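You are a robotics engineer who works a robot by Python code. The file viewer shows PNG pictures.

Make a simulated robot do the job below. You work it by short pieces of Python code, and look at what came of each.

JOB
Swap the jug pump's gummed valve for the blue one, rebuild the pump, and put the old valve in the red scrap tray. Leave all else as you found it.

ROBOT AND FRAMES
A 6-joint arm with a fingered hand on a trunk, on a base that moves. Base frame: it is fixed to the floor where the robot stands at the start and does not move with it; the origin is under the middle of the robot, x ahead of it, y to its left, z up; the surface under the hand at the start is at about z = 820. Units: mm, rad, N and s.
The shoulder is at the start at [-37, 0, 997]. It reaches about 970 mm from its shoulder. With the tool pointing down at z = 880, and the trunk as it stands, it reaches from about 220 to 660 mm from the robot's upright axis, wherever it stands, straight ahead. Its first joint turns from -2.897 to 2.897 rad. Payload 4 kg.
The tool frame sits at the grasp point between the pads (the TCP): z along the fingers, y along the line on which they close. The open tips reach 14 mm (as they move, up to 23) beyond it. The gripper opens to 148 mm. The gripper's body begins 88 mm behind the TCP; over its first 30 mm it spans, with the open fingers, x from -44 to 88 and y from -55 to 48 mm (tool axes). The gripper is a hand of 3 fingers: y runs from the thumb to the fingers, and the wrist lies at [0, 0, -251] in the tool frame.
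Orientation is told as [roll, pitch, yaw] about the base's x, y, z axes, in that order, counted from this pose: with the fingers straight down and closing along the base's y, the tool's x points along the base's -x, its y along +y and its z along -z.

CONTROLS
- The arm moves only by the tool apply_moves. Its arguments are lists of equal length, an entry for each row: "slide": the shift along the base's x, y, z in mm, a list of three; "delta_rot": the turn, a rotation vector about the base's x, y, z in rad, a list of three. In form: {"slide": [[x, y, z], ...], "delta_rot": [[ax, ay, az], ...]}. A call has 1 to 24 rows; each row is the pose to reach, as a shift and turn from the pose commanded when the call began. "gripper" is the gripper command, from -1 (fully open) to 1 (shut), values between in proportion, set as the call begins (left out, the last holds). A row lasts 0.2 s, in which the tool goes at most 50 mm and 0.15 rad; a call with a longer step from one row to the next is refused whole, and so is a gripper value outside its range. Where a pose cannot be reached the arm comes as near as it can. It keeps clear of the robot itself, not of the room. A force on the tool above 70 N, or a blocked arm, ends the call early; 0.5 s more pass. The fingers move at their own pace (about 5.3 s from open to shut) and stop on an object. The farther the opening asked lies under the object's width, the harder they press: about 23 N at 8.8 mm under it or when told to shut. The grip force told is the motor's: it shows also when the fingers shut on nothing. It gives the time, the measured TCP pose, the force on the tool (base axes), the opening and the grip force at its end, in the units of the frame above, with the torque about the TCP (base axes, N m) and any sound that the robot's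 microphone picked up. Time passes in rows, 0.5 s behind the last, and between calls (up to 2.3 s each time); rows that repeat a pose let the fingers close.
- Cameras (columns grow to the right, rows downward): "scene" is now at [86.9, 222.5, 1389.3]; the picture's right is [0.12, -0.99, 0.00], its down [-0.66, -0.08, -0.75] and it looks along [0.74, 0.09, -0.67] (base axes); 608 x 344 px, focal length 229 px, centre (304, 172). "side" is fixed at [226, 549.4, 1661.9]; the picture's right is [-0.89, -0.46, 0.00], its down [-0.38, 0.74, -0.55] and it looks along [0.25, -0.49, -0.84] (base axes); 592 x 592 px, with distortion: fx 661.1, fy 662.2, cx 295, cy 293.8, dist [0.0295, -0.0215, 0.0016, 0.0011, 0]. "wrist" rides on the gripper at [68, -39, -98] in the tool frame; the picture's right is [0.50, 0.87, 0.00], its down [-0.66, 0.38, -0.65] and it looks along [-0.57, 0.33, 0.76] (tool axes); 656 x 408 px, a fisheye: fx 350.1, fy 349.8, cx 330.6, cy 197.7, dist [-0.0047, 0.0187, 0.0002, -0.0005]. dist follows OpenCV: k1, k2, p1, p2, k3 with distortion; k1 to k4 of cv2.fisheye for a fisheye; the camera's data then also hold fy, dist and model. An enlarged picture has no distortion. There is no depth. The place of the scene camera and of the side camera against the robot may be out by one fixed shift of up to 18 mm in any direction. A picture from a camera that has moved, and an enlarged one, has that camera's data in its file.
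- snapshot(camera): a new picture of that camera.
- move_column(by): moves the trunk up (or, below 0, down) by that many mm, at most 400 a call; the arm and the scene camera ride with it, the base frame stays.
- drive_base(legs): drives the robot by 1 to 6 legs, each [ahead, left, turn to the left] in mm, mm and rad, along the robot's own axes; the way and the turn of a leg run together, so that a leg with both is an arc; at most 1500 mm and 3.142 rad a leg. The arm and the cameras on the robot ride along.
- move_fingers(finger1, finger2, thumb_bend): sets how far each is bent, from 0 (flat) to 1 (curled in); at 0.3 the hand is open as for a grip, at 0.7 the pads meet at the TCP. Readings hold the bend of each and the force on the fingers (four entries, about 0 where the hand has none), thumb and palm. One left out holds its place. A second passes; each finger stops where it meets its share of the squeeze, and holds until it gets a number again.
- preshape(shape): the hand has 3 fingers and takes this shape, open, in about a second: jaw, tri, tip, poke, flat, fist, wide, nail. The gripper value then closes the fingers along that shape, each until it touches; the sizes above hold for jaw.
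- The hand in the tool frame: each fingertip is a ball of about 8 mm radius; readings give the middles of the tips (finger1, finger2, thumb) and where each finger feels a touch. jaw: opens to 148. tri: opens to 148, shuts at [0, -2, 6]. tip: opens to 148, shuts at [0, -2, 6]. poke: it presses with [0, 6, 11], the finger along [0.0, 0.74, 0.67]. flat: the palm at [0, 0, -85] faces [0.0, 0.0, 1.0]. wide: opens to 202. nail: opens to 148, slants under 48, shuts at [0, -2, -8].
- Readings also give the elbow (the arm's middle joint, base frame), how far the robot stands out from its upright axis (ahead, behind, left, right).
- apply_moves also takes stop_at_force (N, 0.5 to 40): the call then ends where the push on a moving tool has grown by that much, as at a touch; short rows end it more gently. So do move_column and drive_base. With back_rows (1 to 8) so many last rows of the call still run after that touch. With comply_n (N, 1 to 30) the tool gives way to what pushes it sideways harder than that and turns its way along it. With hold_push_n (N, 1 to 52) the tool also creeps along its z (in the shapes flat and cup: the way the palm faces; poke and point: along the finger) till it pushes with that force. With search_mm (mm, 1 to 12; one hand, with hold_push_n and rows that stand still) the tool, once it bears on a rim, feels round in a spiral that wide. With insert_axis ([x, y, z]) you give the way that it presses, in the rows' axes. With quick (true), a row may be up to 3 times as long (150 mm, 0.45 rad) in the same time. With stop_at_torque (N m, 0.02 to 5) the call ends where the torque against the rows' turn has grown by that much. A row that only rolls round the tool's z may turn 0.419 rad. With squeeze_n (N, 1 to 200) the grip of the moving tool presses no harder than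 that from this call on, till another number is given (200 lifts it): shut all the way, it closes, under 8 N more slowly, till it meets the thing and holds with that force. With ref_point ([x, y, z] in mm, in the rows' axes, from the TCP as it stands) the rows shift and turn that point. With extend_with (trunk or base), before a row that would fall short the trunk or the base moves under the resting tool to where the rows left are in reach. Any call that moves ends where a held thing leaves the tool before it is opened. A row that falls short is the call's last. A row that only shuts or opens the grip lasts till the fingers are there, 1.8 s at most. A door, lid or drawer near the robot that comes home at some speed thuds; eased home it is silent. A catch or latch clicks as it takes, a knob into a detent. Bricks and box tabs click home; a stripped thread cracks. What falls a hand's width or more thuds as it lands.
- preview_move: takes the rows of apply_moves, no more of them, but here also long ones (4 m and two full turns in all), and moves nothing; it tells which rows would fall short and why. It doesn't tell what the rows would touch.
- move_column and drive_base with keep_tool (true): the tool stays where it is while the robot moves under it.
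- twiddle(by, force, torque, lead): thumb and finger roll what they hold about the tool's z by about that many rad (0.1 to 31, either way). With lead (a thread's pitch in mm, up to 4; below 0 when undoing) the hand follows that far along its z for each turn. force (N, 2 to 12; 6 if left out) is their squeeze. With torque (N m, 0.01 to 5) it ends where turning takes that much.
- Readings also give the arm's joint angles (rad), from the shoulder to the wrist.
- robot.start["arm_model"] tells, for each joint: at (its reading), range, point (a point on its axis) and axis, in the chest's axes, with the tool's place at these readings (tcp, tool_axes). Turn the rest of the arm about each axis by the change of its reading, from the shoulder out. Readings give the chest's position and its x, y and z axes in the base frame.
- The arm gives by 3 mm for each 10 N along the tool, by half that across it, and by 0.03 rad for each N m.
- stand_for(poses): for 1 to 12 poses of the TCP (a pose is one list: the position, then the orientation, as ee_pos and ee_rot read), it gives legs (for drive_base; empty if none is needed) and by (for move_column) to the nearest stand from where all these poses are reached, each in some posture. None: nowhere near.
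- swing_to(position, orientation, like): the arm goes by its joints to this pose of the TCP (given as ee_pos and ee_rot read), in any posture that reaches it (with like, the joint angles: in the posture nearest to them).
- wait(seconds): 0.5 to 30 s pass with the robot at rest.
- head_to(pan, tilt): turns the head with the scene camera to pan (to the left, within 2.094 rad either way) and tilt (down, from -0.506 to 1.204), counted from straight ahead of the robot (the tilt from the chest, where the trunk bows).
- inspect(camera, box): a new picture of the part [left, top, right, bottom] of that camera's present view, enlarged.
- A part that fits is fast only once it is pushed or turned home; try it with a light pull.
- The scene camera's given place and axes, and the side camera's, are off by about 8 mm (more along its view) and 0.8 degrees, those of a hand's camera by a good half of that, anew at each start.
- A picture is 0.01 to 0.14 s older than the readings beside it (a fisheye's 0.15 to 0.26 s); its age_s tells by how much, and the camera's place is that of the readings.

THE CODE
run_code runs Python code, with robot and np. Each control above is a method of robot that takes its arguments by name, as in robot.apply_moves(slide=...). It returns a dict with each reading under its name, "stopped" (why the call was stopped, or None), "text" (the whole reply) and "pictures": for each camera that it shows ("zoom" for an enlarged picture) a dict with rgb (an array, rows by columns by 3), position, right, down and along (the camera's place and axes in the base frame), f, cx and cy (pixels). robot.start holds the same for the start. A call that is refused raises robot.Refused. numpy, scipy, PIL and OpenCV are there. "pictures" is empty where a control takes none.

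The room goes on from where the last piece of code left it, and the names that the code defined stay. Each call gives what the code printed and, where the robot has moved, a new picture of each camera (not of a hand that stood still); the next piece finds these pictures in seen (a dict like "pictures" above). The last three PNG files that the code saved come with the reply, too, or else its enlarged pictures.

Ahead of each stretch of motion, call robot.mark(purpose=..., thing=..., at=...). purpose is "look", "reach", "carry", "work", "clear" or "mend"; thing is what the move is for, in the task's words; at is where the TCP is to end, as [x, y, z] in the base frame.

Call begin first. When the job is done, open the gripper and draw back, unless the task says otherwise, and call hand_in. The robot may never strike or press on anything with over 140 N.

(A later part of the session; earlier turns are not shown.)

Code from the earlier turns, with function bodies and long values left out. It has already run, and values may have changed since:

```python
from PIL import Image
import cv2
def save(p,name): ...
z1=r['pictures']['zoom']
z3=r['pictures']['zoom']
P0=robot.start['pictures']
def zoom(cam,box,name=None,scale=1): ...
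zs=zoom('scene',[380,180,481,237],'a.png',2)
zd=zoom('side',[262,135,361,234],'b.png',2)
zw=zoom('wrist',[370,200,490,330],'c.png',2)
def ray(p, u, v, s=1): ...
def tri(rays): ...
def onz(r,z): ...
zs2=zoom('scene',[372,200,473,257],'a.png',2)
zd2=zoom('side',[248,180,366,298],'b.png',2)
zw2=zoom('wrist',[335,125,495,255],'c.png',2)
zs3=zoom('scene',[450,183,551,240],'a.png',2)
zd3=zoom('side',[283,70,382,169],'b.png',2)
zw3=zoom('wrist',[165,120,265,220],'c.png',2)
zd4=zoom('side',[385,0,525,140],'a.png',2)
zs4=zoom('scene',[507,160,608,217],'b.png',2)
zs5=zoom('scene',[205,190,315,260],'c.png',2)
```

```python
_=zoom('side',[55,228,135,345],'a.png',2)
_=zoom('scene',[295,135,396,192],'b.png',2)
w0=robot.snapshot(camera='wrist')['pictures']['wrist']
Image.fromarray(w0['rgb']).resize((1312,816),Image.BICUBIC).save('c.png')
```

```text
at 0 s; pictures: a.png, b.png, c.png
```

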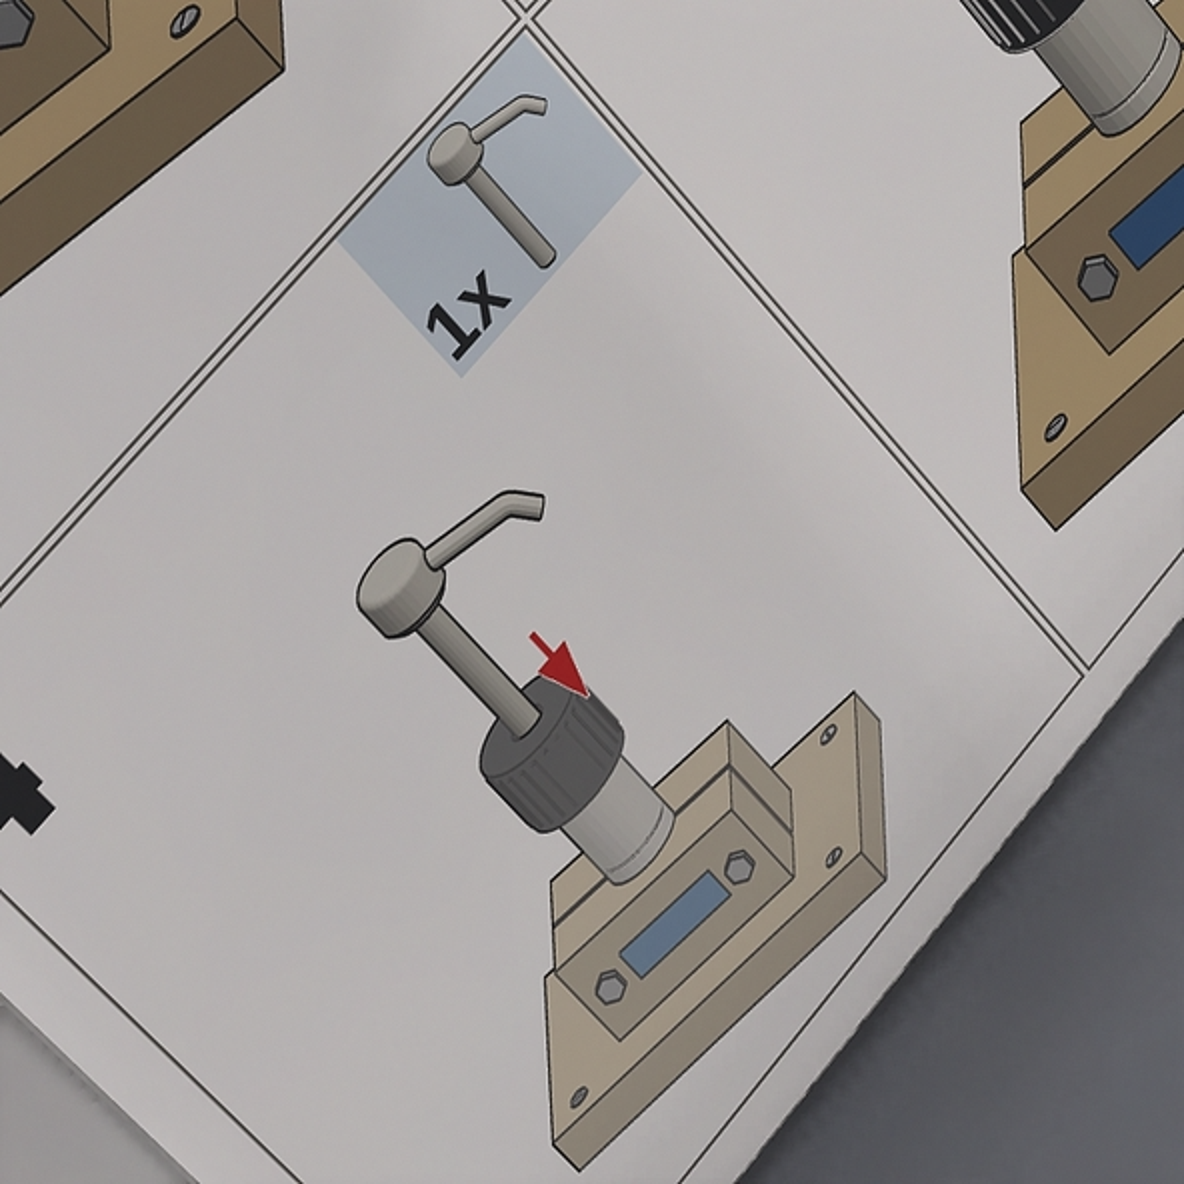

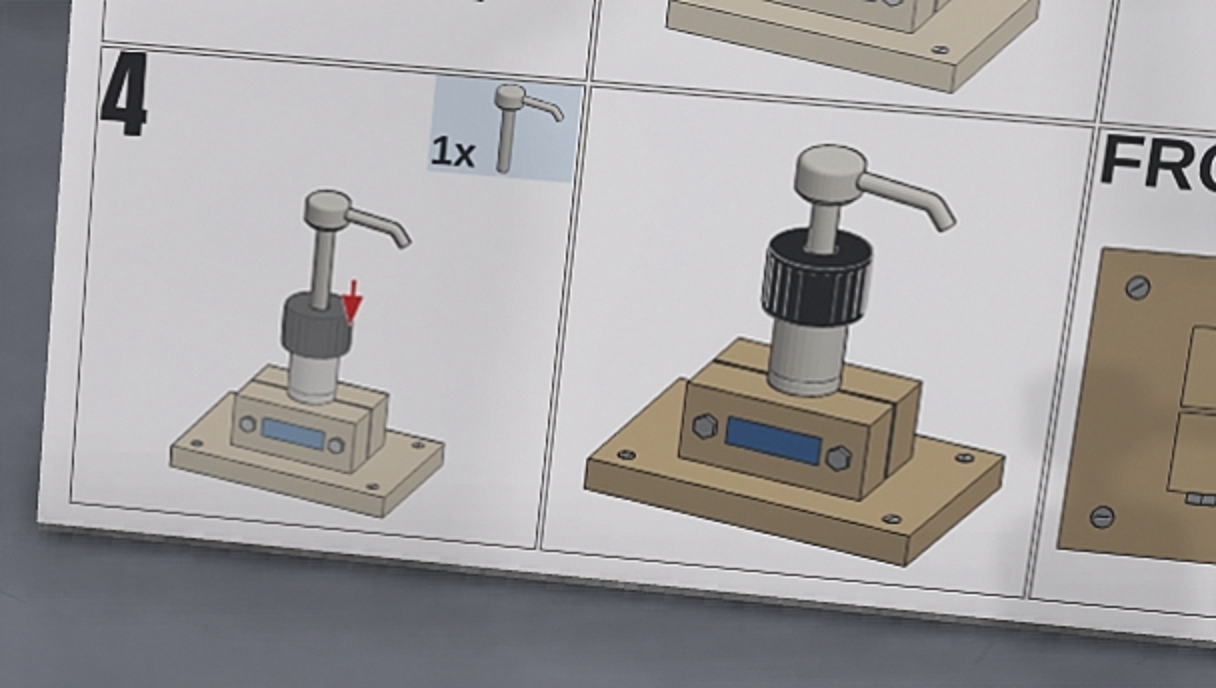

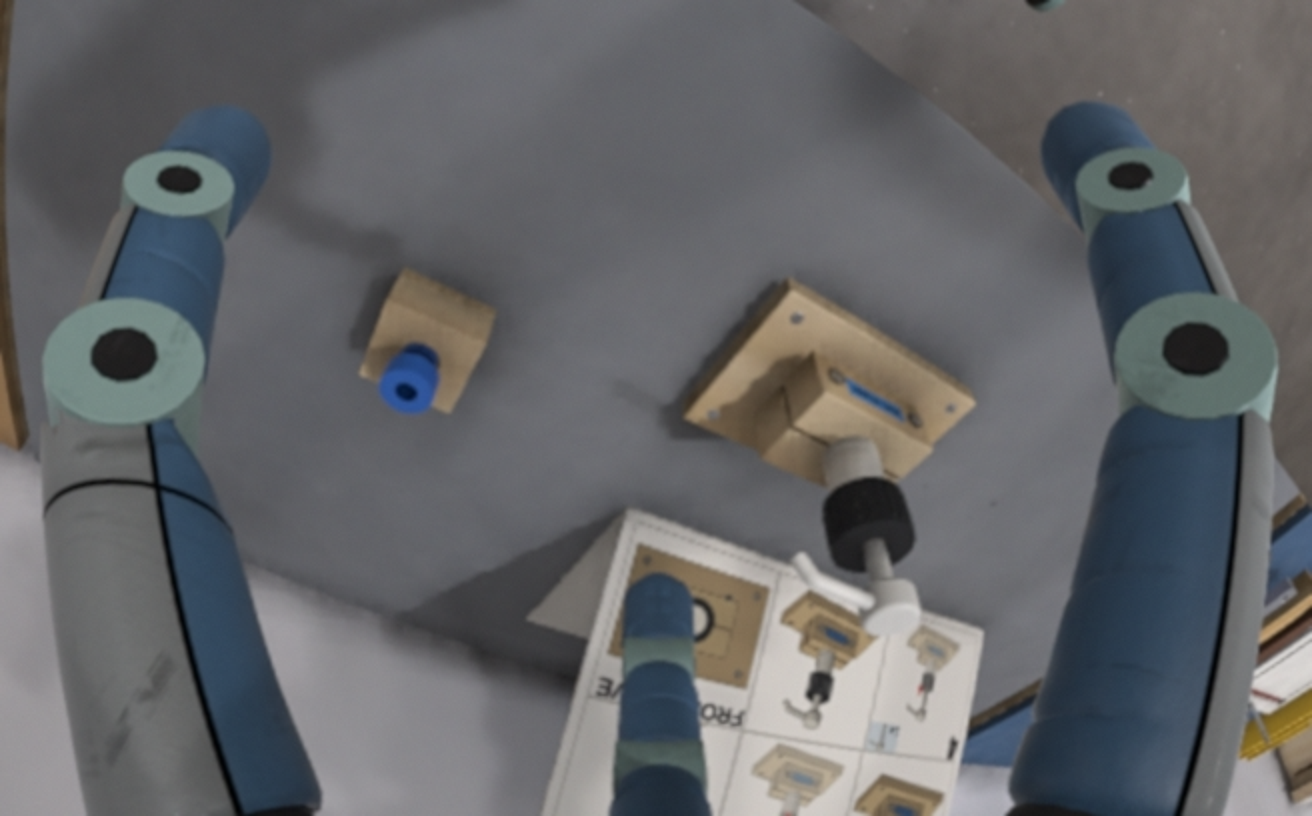

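```python
from scipy.spatial.transform import Rotation as Rot
from scipy.optimize import least_squares
R0=np.diag([-1.,1,-1])
def toolR(r): return Rot.from_euler('xyz',r['ee_rot']).as_matrix()@R0
def camR(p):
    M=np.stack([p['right'],p['down'],p['along']],1); U,_,V=np.linalg.svd(M); return U@V
OBS=[]  # (cam, pic, name, dir in camera frame, sigma rad, toolpose or None)
def obs(cam,p,name,u,v,s=2,sig=2.0,st=None):
    o,d=ray(p,u,v,s); M=np.stack([p['right'],p['down'],p['along']],1); dc=np.linalg.solve(M,d); dc/=np.linalg.norm(dc)
    OBS.append((cam,(o,camR(p)),name,dc,np.hypot(sig/s/p['f'],0.0003),None if st is None else (np.array(st['ee_pos']),toolR(st))))
S0=robot.start
for n,a,b,c in [('sFL',(266,458),(642,931),(1114,775)),('sFR',(898,538),(1026,338),(484,431)),('sBL',(219,155),(159,717),None),('sBR',None,None,(163,794)),
  ('cFL',(408,324),(640,645),(1035,938)),('cFR',(843,376),(908,246),(591,712)),('pFL',(207,503),(675,1032),(1227,751)),('pFR',(980,601),(1131,316),(466,326)),('pBL',(156,113),(47,755),None),('pBR',(834,189),None,(55,805)),
  ('qFL',(193,538),(672,1087),(1197,692)),('qFR',(953,636),(1126,374),(449,270))]:
    for cam,p,uv in (('scene',zs2,a),('side',zd2,b),('wrist',zw2,c)):
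        if uv: obs(cam,p,n,*uv,sig=1.5 if n[0]=='s' else 3)
for n,a,b,c in [('bFL',(531,428),(677,724),(1052,709)),('bFR',(815,458),(857,477),(419,431)),('bBL',(422,230),(314,588),(834,1113)),('dFL',(458,511),(665,894),(1115,511)),('dFR',(725,543),(841,650),(529,239)),('blue',(681,263),(595,380),(557,987))]:
    for cam,p,uv in (('scene',zs3,a),('side',zd3,b),('wrist',zw3,c)): obs(cam,p,n,*uv)
for n,a,b,c in [('head',(697,125),(570,343),(780,1055)),('collar',(614,278),(563,608),(670,685)),('spout',(978,228),(795,158),(300,716))]:
    for cam,p,uv in (('scene',zs,a),('side',zd,b),('wrist',zw,c)): obs(cam,p,n,*uv,sig=3 if n=='collar' else 7)
# finger joint discs: name ('J',finger angle,joint,side)
obs('side',zd4,('J',150,0,-1),180,475,st=S0);obs('side',zd4,('J',150,1,-1),283,302,st=S0)
obs('side',zd4,('J',30,0,1),945,716,st=S0);obs('side',zd4,('J',30,1,1),943,503,st=S0)
obs('scene',zs4,('J',150,0,-1),665,367,st=S0);obs('scene',zs4,('J',150,1,-1),935,266,st=S0)
obs('wrist',w0,('J',-90,0,1),179,180,st=S0);obs('wrist',w0,('J',-90,1,1),124,354,st=S0)
obs('wrist',w0,('J',30,0,-1),1130,176,st=S0);obs('wrist',w0,('J',30,1,-1),1195,349,st=S0)
obs('side',zd4,('T',-71.2,40.8,6.1),127,560,sig=10,st=S0);obs('side',zd4,('T',70.9,40.7,5.8),970,830,sig=10,st=S0);obs('side',zd4,('T',-0.9,-81.5,5.6),785,268,sig=10,st=S0)
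# card corners
obs('scene',zs,'kR',538,134,sig=4);obs('wrist',w0,'kR',628,510,sig=2);obs('side',z3,'kR',112,260,s=1,sig=2)
obs('scene',z1,'kL',82,294,s=1,sig=1.5);obs('wrist',zw,'kL',1286,1158,sig=4);obs('side',P0['side'],'kL',87,373,s=1,sig=1)
obs('scene',z1,'kTR',516,44,s=1,sig=1.5);obs('side',P0['side'],'kTR',139,12,s=1,sig=1.5)
CAMS=['scene','side','wrist']; CAL={c:np.zeros(6) for c in CAMS}; LM={}
def cons(L):
    e=[]
    for g in (['sFL','sFR','sBL','sBR'],['pFL','pFR','pBL','pBR'],['cFL','cFR'],['bFL','bFR','bBL'],['qFL','qFR','dFL','dFR']):
        e+=[(L[k][2]-L[g[0]][2])/0.3 for k in g[1:]]
    for a,b in (('pFL','qFL'),('pFR','qFR'),('bFL','dFL'),('bFR','dFR'),('head','collar')): e+=list((L[a]-L[b])[:2]/0.3)
    e+=list((L['sFL']+L['sBR']-L['sFR']-L['sBL'])/0.1)
    e+=list(((L['sFR']+L['sBL'])/2-L['collar'])[:2]/0.3)
    return e
def solve(verbose=True):
    global JP
    names=sorted({o[2] for o in OBS if isinstance(o[2],str)})
    x0=[CAL[c] for c in CAMS]+[np.array([75,-15,10,65,-45,11.])]
    for n in names:
        if n not in LM:
            rs=[(o[1][0],o[1][1]@o[3]) for o in OBS if o[2]==n]
            LM[n]=tri(rs)[0] if len(rs)>1 else onz(rs[0],835)
        x0.append(LM[n])
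    x0=np.concatenate(x0)
    def f(x):
        cal={c:x[6*i:6*i+6] for i,c in enumerate(CAMS)}; J=x[18:24].reshape(2,3)
        dR={c:Rot.from_rotvec(cal[c][3:]).as_matrix() for c in CAMS}
        L={n:x[24+3*i:27+3*i] for i,n in enumerate(names)}
        e=[]
        for cam,(o,R),n,dc,sg,tp in OBS:
            ex=0
            if isinstance(n,str): X=L[n]
            elif n[0]=='J':
                a=np.radians(n[1]); r,z,w=J[n[2]]; w=w*n[3]
                X=tp[0]+tp[1]@np.array([r*np.cos(a)-w*np.sin(a),r*np.sin(a)+w*np.cos(a),z]); ex=0.5
            else: X=tp[0]+tp[1]@np.array(n[1:]); ex=0.5
            v=dR[cam].T@(R.T@(X-o)-cal[cam][:3]); D=np.linalg.norm(v); v/=D
            e+=list((v-dc)/np.hypot(sg,ex/D))
        for c,(st,sr) in zip(CAMS,((10,.012),(10,.012),(3,.007))): e+=list(cal[c][:3]/st)+list(cal[c][3:]/sr)
        return np.array(e+cons(L))
    s=least_squares(f,x0,x_scale='jac',loss='soft_l1',f_scale=2); x=s.x
    C=np.sqrt(np.diag(np.linalg.pinv(s.jac.T@s.jac)))
    for i,c in enumerate(CAMS): CAL[c]=x[6*i:6*i+6]; print(c,CAL[c][:3],np.degrees(CAL[c][3:]))
    JP=x[18:24]; print('J',JP,'cost',s.cost)
    for i,n in enumerate(names):
        LM[n]=x[24+3*i:27+3*i]
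        if verbose is True or n in verbose: print(n,LM[n].round(1),C[24+3*i:27+3*i].round(1))
    E=f(x)[:3*len(OBS)].reshape(-1,3)
    for o,e in zip(OBS,E):
        if np.linalg.norm(e)>2.5: print('res',o[0],o[2],np.linalg.norm(e).round(1))
solve()
```

```text
scene [ 2.615 -5.031 14.062] [-0.566 -0.398 -0.137]
side [ 2.739  3.72  -1.723] [-0.034  0.053  0.155]
wrist [-0.128  1.096  3.751] [0.121 0.361 0.294]
J [ 78.951 -17.774   8.688  67.143 -49.617   9.081] cost 8.3957853816251
bBL [ 610.1 -256.1  855.3] [2.1 1.3 2.4]
bFL [ 550.2 -254.9  855.2] [1.6 1.1 2.4]
bFR [ 548.8 -314.8  855.2] [1.7 1.3 2.4]
blue [ 579.6 -285.6  883.5] [1.9 1.2 2.3]
cFL [476.4   3.4 875.4] [1.3 2.1 2.3]
cFR [474.2 -85.6 875.4] [1.2 1.5 2.2]
collar [504.7 -41.9 944.3] [1.3 1.7 1.9]
dFL [ 550.2 -254.8  821.6] [1.6 1.1 2.6]
dFR [ 548.8 -314.8  821.5] [1.7 1.3 2.6]
head [504.7 -41.9 989.9] [1.3 1.8 1.8]
kL [670.7 315.5 828. ] [3.4 4.6 3.4]
kR [ 663.7 -106.7  826. ] [2.8 2.  3.1]
kTR [ 812.5 -108.3 1089.8] [6.7 4.3 3.9]
pBL [561.1  37.  836.4] [2.  2.4 2.5]
pBR [ 557.5 -123.1  836.4] [1.8 1.5 2.5]
pFL [451.7  39.4 836.4] [1.3 2.3 2.5]
pFR [ 448.  -120.4  836.4] [1.  1.2 2.5]
qFL [451.6  39.4 821.5] [1.3 2.3 2.6]
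qFR [ 448.  -120.5  821.6] [1.  1.3 2.6]
sBL [548.7  23.6 837.6] [1.8 2.2 2.5]
sBR [ 545.6 -109.4  837.6] [1.6 1.4 2.5]
sFL [464.1  25.6 837.5] [1.3 2.2 2.5]
sFR [ 460.9 -107.4  837.5] [1.  1.3 2.5]
spout [ 503.  -100.4  969.9] [1.4 1.5 1.9]
at 0 s; pictures: none, as the robot has not moved
```

```python
def cor(p,cam):
    q=dict(p); R=camR(p); q['position']=np.array(p['position'])+R@CAL[cam][:3]
    R=R@Rot.from_rotvec(CAL[cam][3:]).as_matrix(); q['right'],q['down'],q['along']=R.T
    return q
def proj(p,X,s=1):
    X=np.atleast_2d(X)-p['position']; x=X@p['right'];y=X@p['down'];z=X@p['along']
    x=x/z;y=y/z
    if p.get('model')=='fisheye':
        r=np.hypot(x,y);t=np.arctan(r);k=p['dist'];td=t*(1+k[0]*t**2+k[1]*t**4+k[2]*t**6+k[3]*t**8);x=x*td/r;y=y*td/r
    elif p.get('model')=='radial':
        k=p['dist'];r2=x*x+y*y;g=1+k[0]*r2+k[1]*r2*r2
        x,y=x*g+2*k[2]*x*y+k[3]*(r2+2*x*x),y*g+k[2]*(r2+2*y*y)+2*k[3]*x*y
    return (np.stack([x*p['f']+p['cx'],y*p.get('fy',p['f'])+p['cy']],1)+0.5)*s-0.5
def circ(c,r,n=48,R=np.eye(3)):
    a=np.linspace(0,2*np.pi,n,endpoint=False); return np.array(c)+(R@np.stack([r*np.cos(a),r*np.sin(a),0*a])).T
def over(p,cam,pts,name,s=2,gain=1):
    im=np.array(Image.fromarray(p['rgb']).resize((p['rgb'].shape[1]*s,p['rgb'].shape[0]*s),Image.BICUBIC))
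    if gain!=1: im=(255*(im/255.)**(1/gain)).astype(np.uint8)
    q=cor(p,cam); cols=[(255,0,0),(0,255,0),(255,255,0),(0,255,255),(255,0,255),(255,128,0)]
    for i,P in enumerate(pts):
        for u,v in proj(q,P,s): cv2.circle(im,(int(round(u)),int(round(v))),2 if s>1 else 1,cols[i%6],-1)
    Image.fromarray(im).save(name)
A=LM['collar'][:2].copy()
pts=[circ([*A,990],14),circ([*A,970],15),circ([*A,944.3],23.5),circ([*A,944.3],7.5),circ([*A,911],23.5),circ([*A,875.4],17),circ([*A,955],6)]
over(zd,'side',pts,'a.png');over(zw,'wrist',pts,'b.png')
B=LM['blue'][:2].copy()
over(zw3,'wrist',[circ([*B,883.5],16),circ([*B,883.5],6.6),circ([*B,868],16),circ([*B,855.2],12.5),circ([*B,855.2],11)],'c.png')
```

```text
at 0 s; pictures: a.png, b.png, c.png
```

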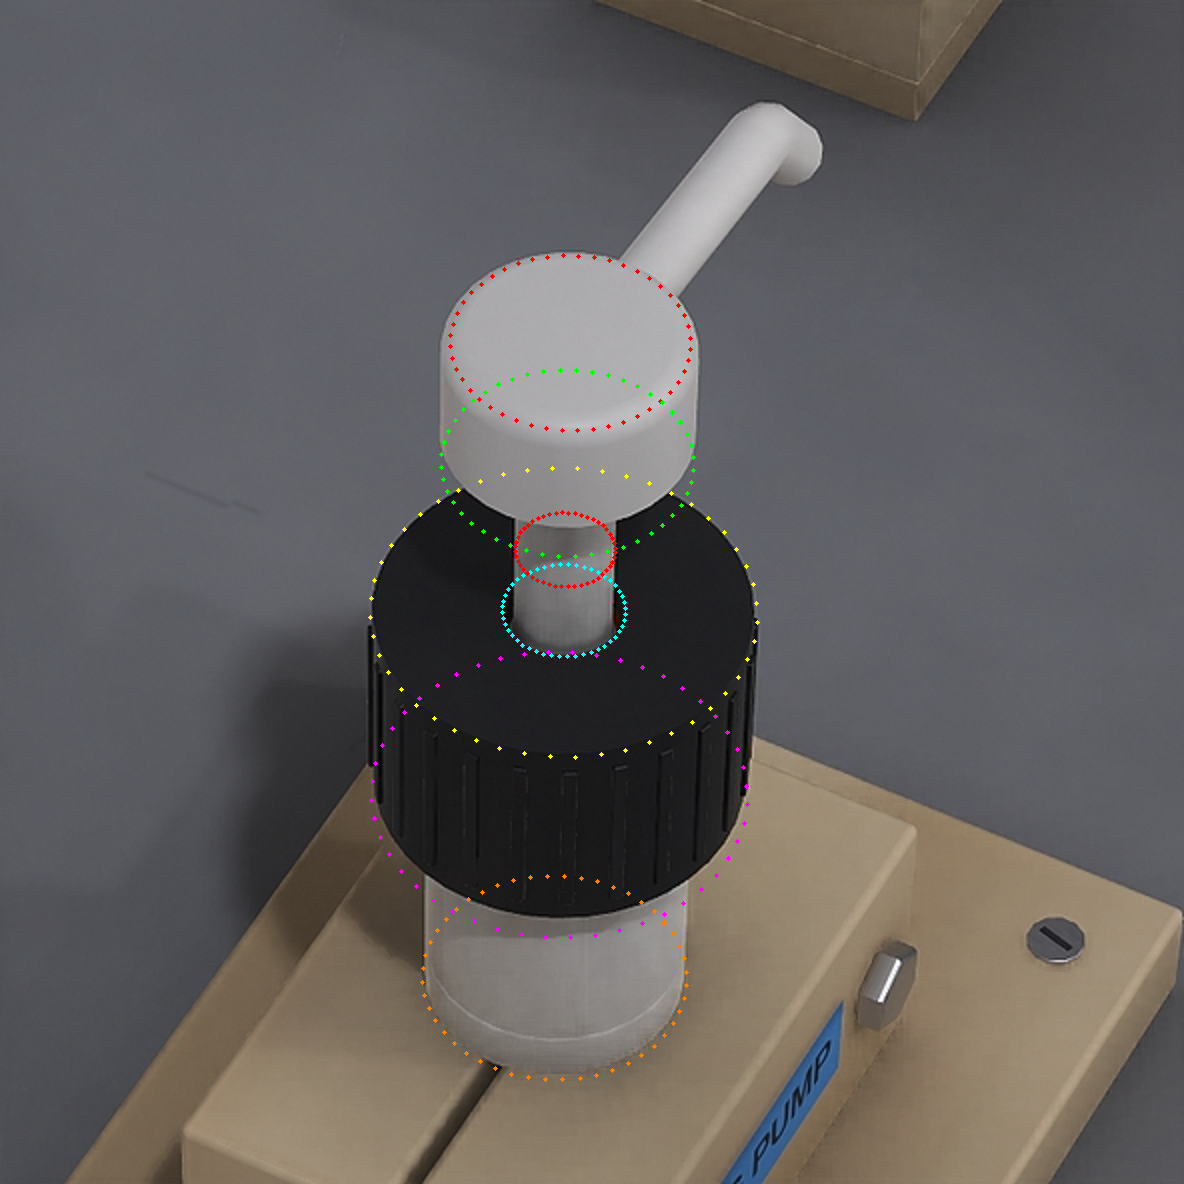

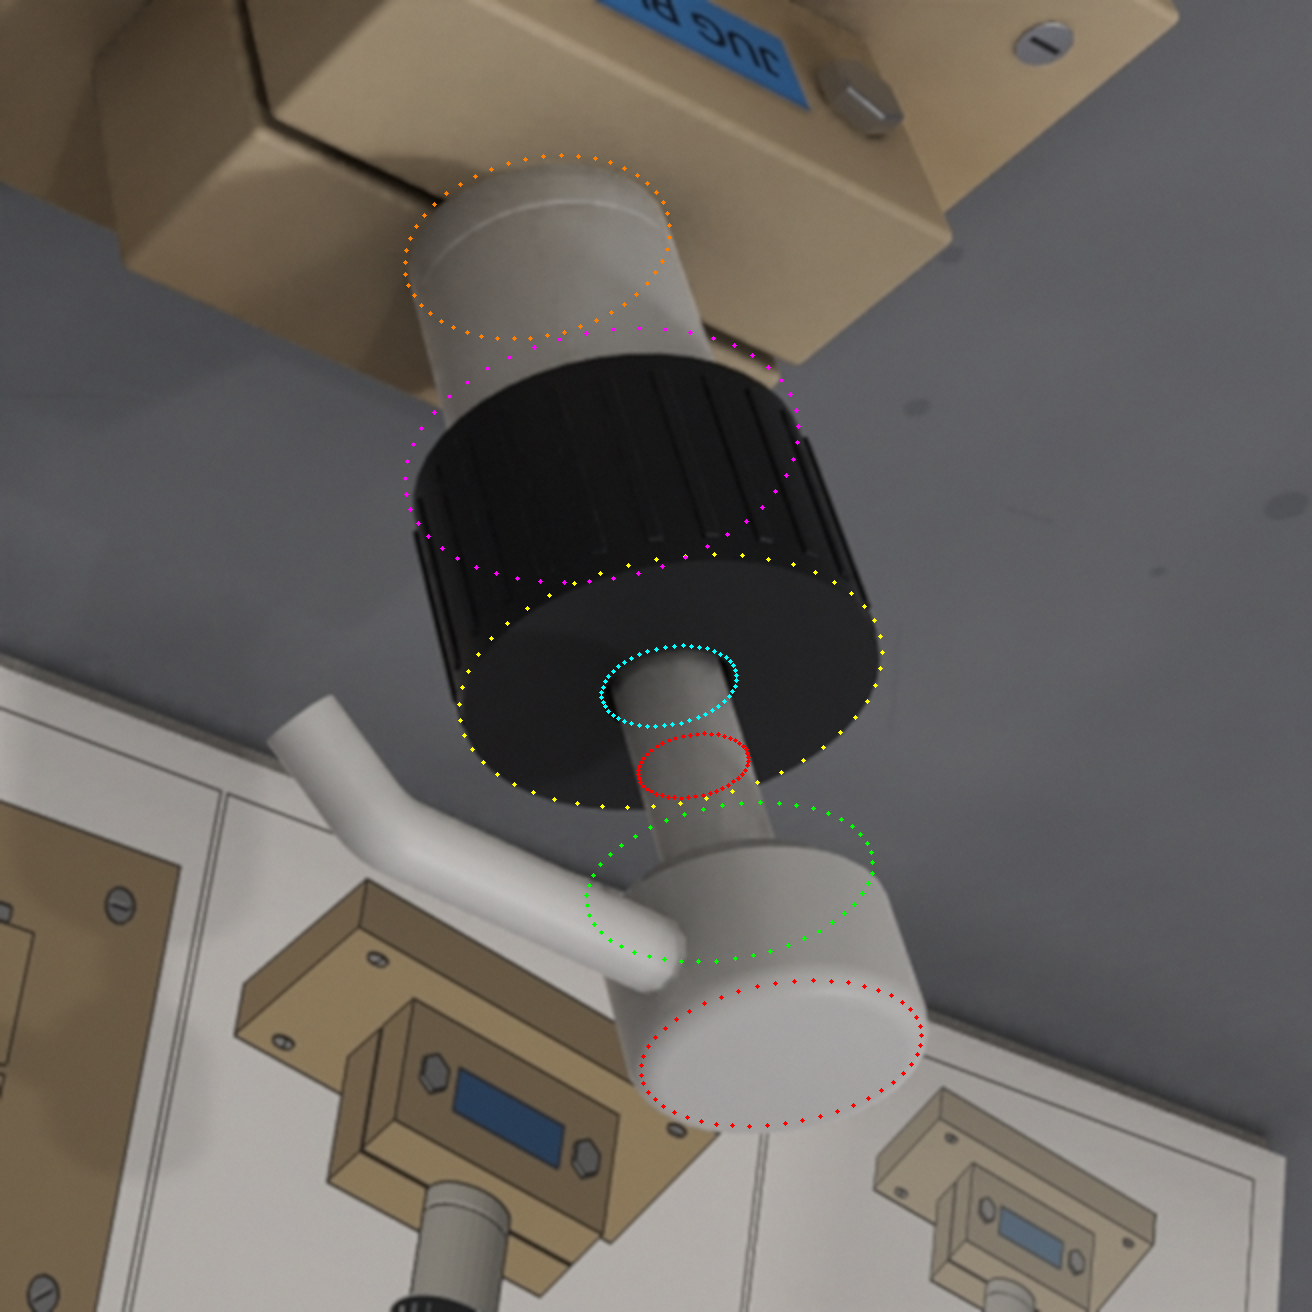

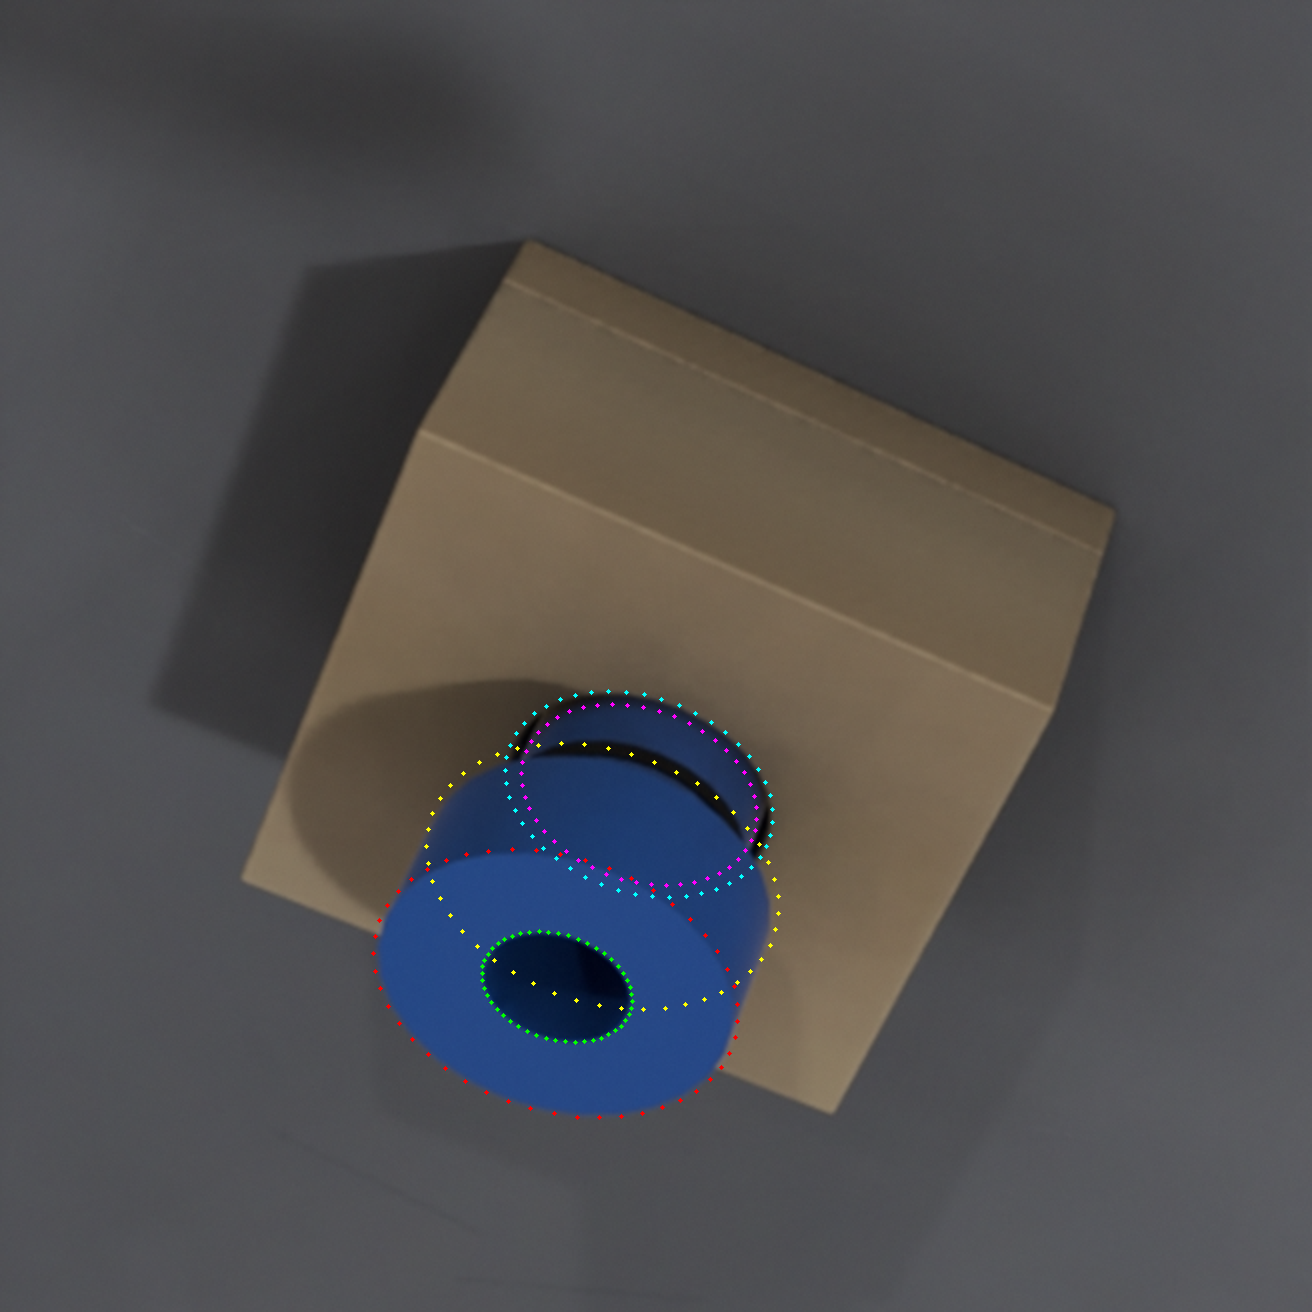

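```python
CMD={'p':np.array([375.,-248.5,1063.]),'R':Rot.identity()}
CMD['p']=np.array(S0['ee_pos'],float)
LAST=S0
def G(w): return float(np.clip(1-2*w/148,-1,1))
def show(r,keys=('t','stopped','ee_pos','ee_rot','ft_force','ft_torque','grip_width','grasp_force','finger forces','fingertips','joint angles')):
    print(' | '.join(f'{k}: {r.get(k)}' for k in keys))
def yawR(a): return Rot.from_rotvec([0,0,a])
sc=cor(zs5,'scene'); sd=cor(P0['side'],'side')
TR=[tri([ray(sc,*a,2),ray(sd,*b)]) for a,b in (((432,100),(98,517)),((935,212),(190,410)),((803,558),(259,462)),((236,412),(172,578)))]
for t in TR: print(t)
TC=np.mean([t[0] for t in TR],0); print('tray',TC)
for tgt,yaw in (([504.7,-41.9,1030],-3.1),([504.7,-41.9,1060],-1.07),([579.6,-285.6,880],0),([*TC[:2],880],0),([460,45,900],-3.1)):
    d=np.array(tgt)-CMD['p']
    r=robot.preview_move(slide=[(d*k/4).tolist() for k in range(1,5)],delta_rot=[[0,0,yaw*k/4] for k in range(1,5)]); print(tgt,r['text'])
print(r.keys())
```

```text
(array([531.421, 469.004, 848.912]), [1.3, 1.3])
(array([503.248, 305.482, 856.279]), [0.3, 0.3])
(array([391.691, 322.811, 851.174]), [1.5, 1.5])
(array([415.326, 485.574, 850.391]), [1.8, 1.8])
tray [460.422 395.718 851.689]
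[504.7, -41.9, 1030] every row is in reach
fingertips at the last pose, as now bent (base frame): [[578.0, -79.0, 1023.0], [436.0, -85.0, 1023.0], [502.0, 41.0, 1023.0]]
[504.7, -41.9, 1060] every row is in reach
fingertips at the last pose, as now bent (base frame): [[507.0, 41.0, 1053.0], [576.0, -84.0, 1053.0], [434.0, -81.0, 1053.0]]
[579.6, -285.6, 880] every row is in reach
fingertips at the last pose, as now bent (base frame): [[509.0, -244.0, 873.0], [651.0, -244.0, 873.0], [580.0, -367.0, 873.0]]
[np.float64(460.4216160652498), np.float64(395.7175834084163), 880] every row is in reach
fingertips at the last pose, as now bent (base frame): [[390.0, 437.0, 873.0], [532.0, 437.0, 873.0], [461.0, 314.0, 873.0]]
[460, 45, 900] every row is in reach
fingertips at the last pose, as now bent (base frame): [[533.0, 8.0, 893.0], [392.0, 2.0, 893.0], [457.0, 128.0, 893.0]]
dict_keys(['stopped', 'text', 'every row is in reach', 'fingertips at the last pose, as now bent (base frame)', 'pictures'])
at 0 s; pictures: scene, wrist, side
```

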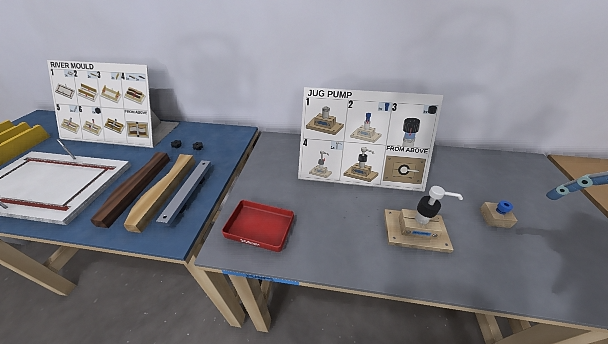

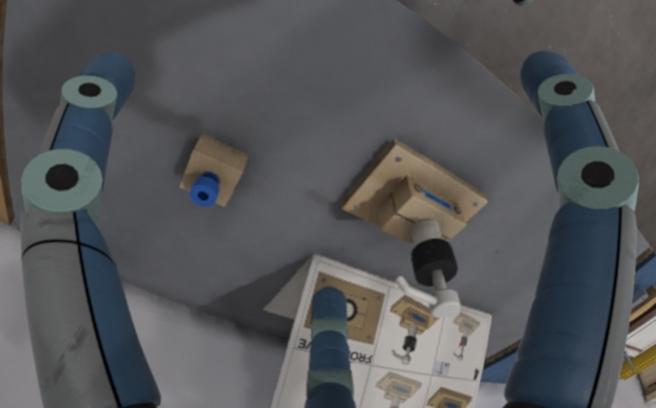

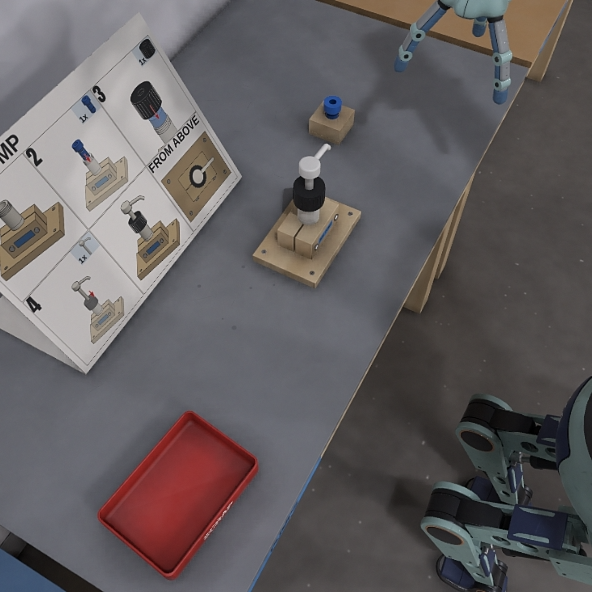

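```python
CMD={'p':np.array(S0['ee_pos'],float),'yaw':0.0}
def rounded(P,rad):
    P=[np.array(p,float) for p in P]; out=[P[0]]
    for i in range(1,len(P)-1):
        a,b,c=P[i-1],P[i],P[i+1]; ri=rad[i-1] if hasattr(rad,'__len__') else rad
        la,lc=np.linalg.norm((a-b)[:3]),np.linalg.norm((c-b)[:3])
        s=b+(a-b)*min(ri/la,0.5 if i>1 else 1); e=b+(c-b)*min(ri/lc,0.5 if i<len(P)-2 else 1)
        out+=[(1-t)**2*s+2*t*(1-t)*b+t*t*e for t in np.linspace(0,1,15)]
    return np.array(out+[P[-1]])
def plan(W,v=35,w=0.145,rad=30,n=None,ease=True):
    # W: waypoints [x,y,z,yaw]
    Q=rounded([[*CMD['p'],CMD['yaw']]]+list(W),rad); D=np.diff(Q,axis=0)
    c=np.maximum(np.linalg.norm(D[:,:3],axis=1)/v,abs(D[:,3])/w)+1e-9; s=np.r_[0,np.cumsum(c)]
    def prof(n):
        q=np.ones(n)
        if ease and n>=6: q[0]=q[-1]=0.45; q[1]=q[-2]=0.85
        elif ease and n>=3: q[0]=q[-1]=0.6
        return q
    m=n or 1
    while prof(m).sum()<s[-1]-1e-6: m+=1
    t=np.cumsum(prof(m)); t*=s[-1]/t[-1]
    return np.stack([np.interp(t,s,Q[:,k]) for k in range(4)],1)
def run(rows,hold=0,quiet=False,**kw):
    global LAST
    rows=np.array(list(rows)+[rows[-1]]*hold)
    k=int(np.ceil(len(rows)/24))
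    for ch in np.array_split(rows,k):
        r=robot.apply_moves(slide=(ch[:,:3]-CMD['p']).tolist(),delta_rot=[[0,0,float(y-CMD['yaw'])] for y in ch[:,3]],**kw); LAST=r
        if r['stopped'] or any(a in kw for a in ('hold_push_n','comply_n')):
            CMD['p']=np.array(r['ee_pos'],float); y=r['ee_rot'][2]
            est=-(r['joint angles'][6]+r['joint angles'][0])-1.584
            CMD['yaw']=y+2*np.pi*round((est-y)/(2*np.pi))
            if r['stopped']: break
        else: CMD['p']=ch[-1,:3].copy(); CMD['yaw']=float(ch[-1,3])
    if not quiet: show(r)
    ex={k:v for k,v in r.items() if k not in S0}
    if ex: print('   ',ex)
    return r
YH=-3.166
rows=plan([[490,-65,1050,-2.75],[*A,1025,YH]],w=0.149); print(len(rows))
robot.mark(purpose='reach',thing='pump head',at=[*map(float,A),984])
r=run(rows,gripper=G(52)); print(r['text'])
```

```text
23
t: 5.1 | stopped: None | ee_pos: [505.0, -41.3, 1023.9] | ee_rot: [-0.003, 0.002, 3.117] | ft_force: [-0.2, -0.3, 0.2] | ft_torque: [-0.01, 0.0, 0.0] | grip_width: 51.6 | grasp_force: 0.0 | finger forces: [0.1, 0.1, 0.0, 0.0, 0.0, 0.0] | fingertips: [[29.4, 16.7, 5.4], [-29.8, 17.3, 5.8], [-0.1, -34.2, 5.6]] | joint angles: [0.087, 0.258, 0.0, 1.342, 0.023, 1.342, 1.506]
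    {"joints allow a turn about the tool's z of": [1.396, -4.363]}
t: 5.1
ee_pos: [505.0, -41.3, 1023.9]
ee_rot: [-0.003, 0.002, 3.117]
ft_force: [-0.2, -0.3, 0.2]
ft_torque: [-0.01, 0.0, 0.0]
grip_width: 51.6
grasp_force: 0.0
shape: jaw
bend: [0.56, 0.56, 0.56]
finger forces: [0.1, 0.1, 0.0, 0.0, 0.0, 0.0]
fingertips: [[29.4, 16.7, 5.4], [-29.8, 17.3, 5.8], [-0.1, -34.2, 5.6]]
joint angles: [0.087, 0.258, 0.0, 1.342, 0.023, 1.342, 1.506]
elbow: [162.4, -12.2, 1315.7]
joints allow a turn about the tool's z of: [1.396, -4.363]
trunk travel left (down, up): [-146.0, 171.0]
robot x, y, heading: [-2.1, 0.6, 0.001]
stands out: [601.0, 316.0, 330.0, 260.0]
chest position: [-67.0, -0.6, 1002.1]
chest axes: [[0.9803, 0.0, -0.1976], [0.0, 1.0, 0.0001], [0.1976, -0.0001, 0.9803]]
head pan, tilt: [0.119, 0.73]
at 5 s; pictures: scene, wrist, side
```

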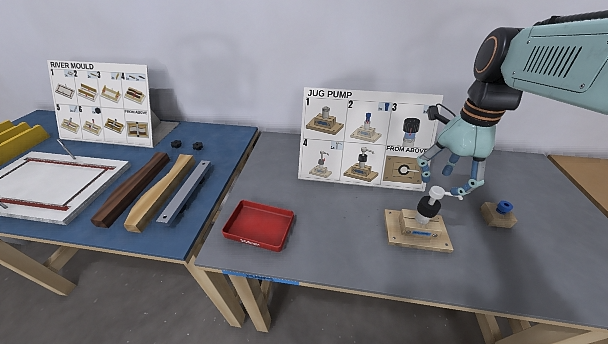

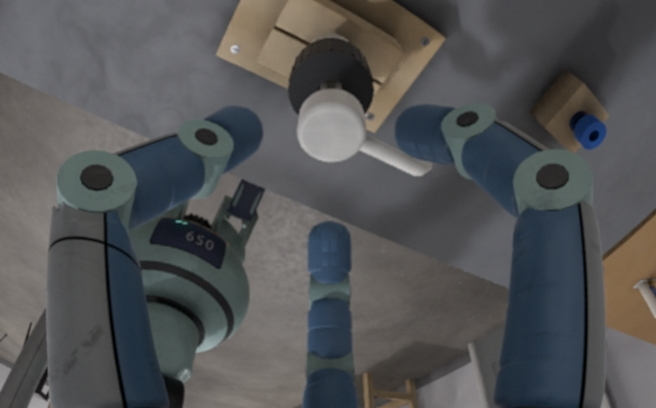

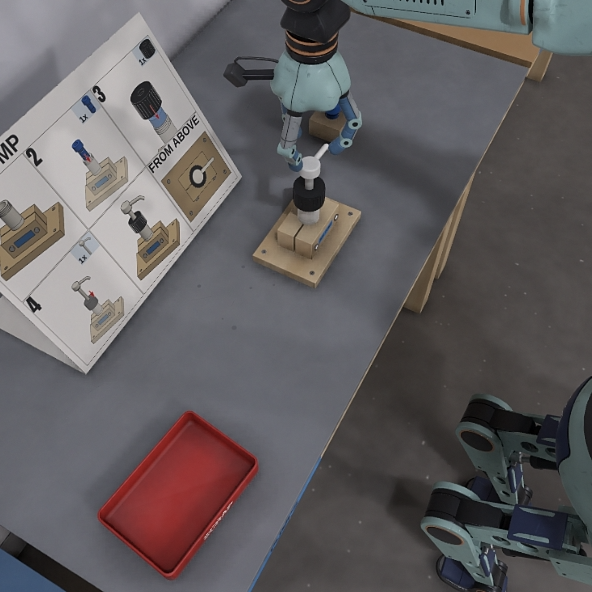

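```python
S1=LAST
w1a=zoom('wrist',[215,0,455,190],'a.png',2)
w1b=zoom('wrist',[520,60,625,165],'b.png',2)
s1=zoom('scene',[395,140,510,215],'c.png',2)
for n in ('sFL','sFR','sBR','sBL','head','cBR','pBR','pFL'):
    if n in LM: print(n,proj(cor(w1a,'wrist'),LM[n],2))
print(proj(cor(w1b,'wrist'),[LM[k] for k in ('blue','bBL','bFL','dFL')],2))
```

```text
sFL [[136.581 457.92 ]]
sFR [[813.808 828.735]]
sBR [[1110.314  409.967]]
sBL [[ 344.464 -125.122]]
head [[618.294 913.087]]
pBR [[1224.711  381.117]]
pFL [[ 34.01 483.66]]
[[768.776 894.451]
 [710.904 455.677]
 [244.199 868.72 ]
 [114.644 757.047]]
at 5 s; pictures: a.png, b.png, c.png
```

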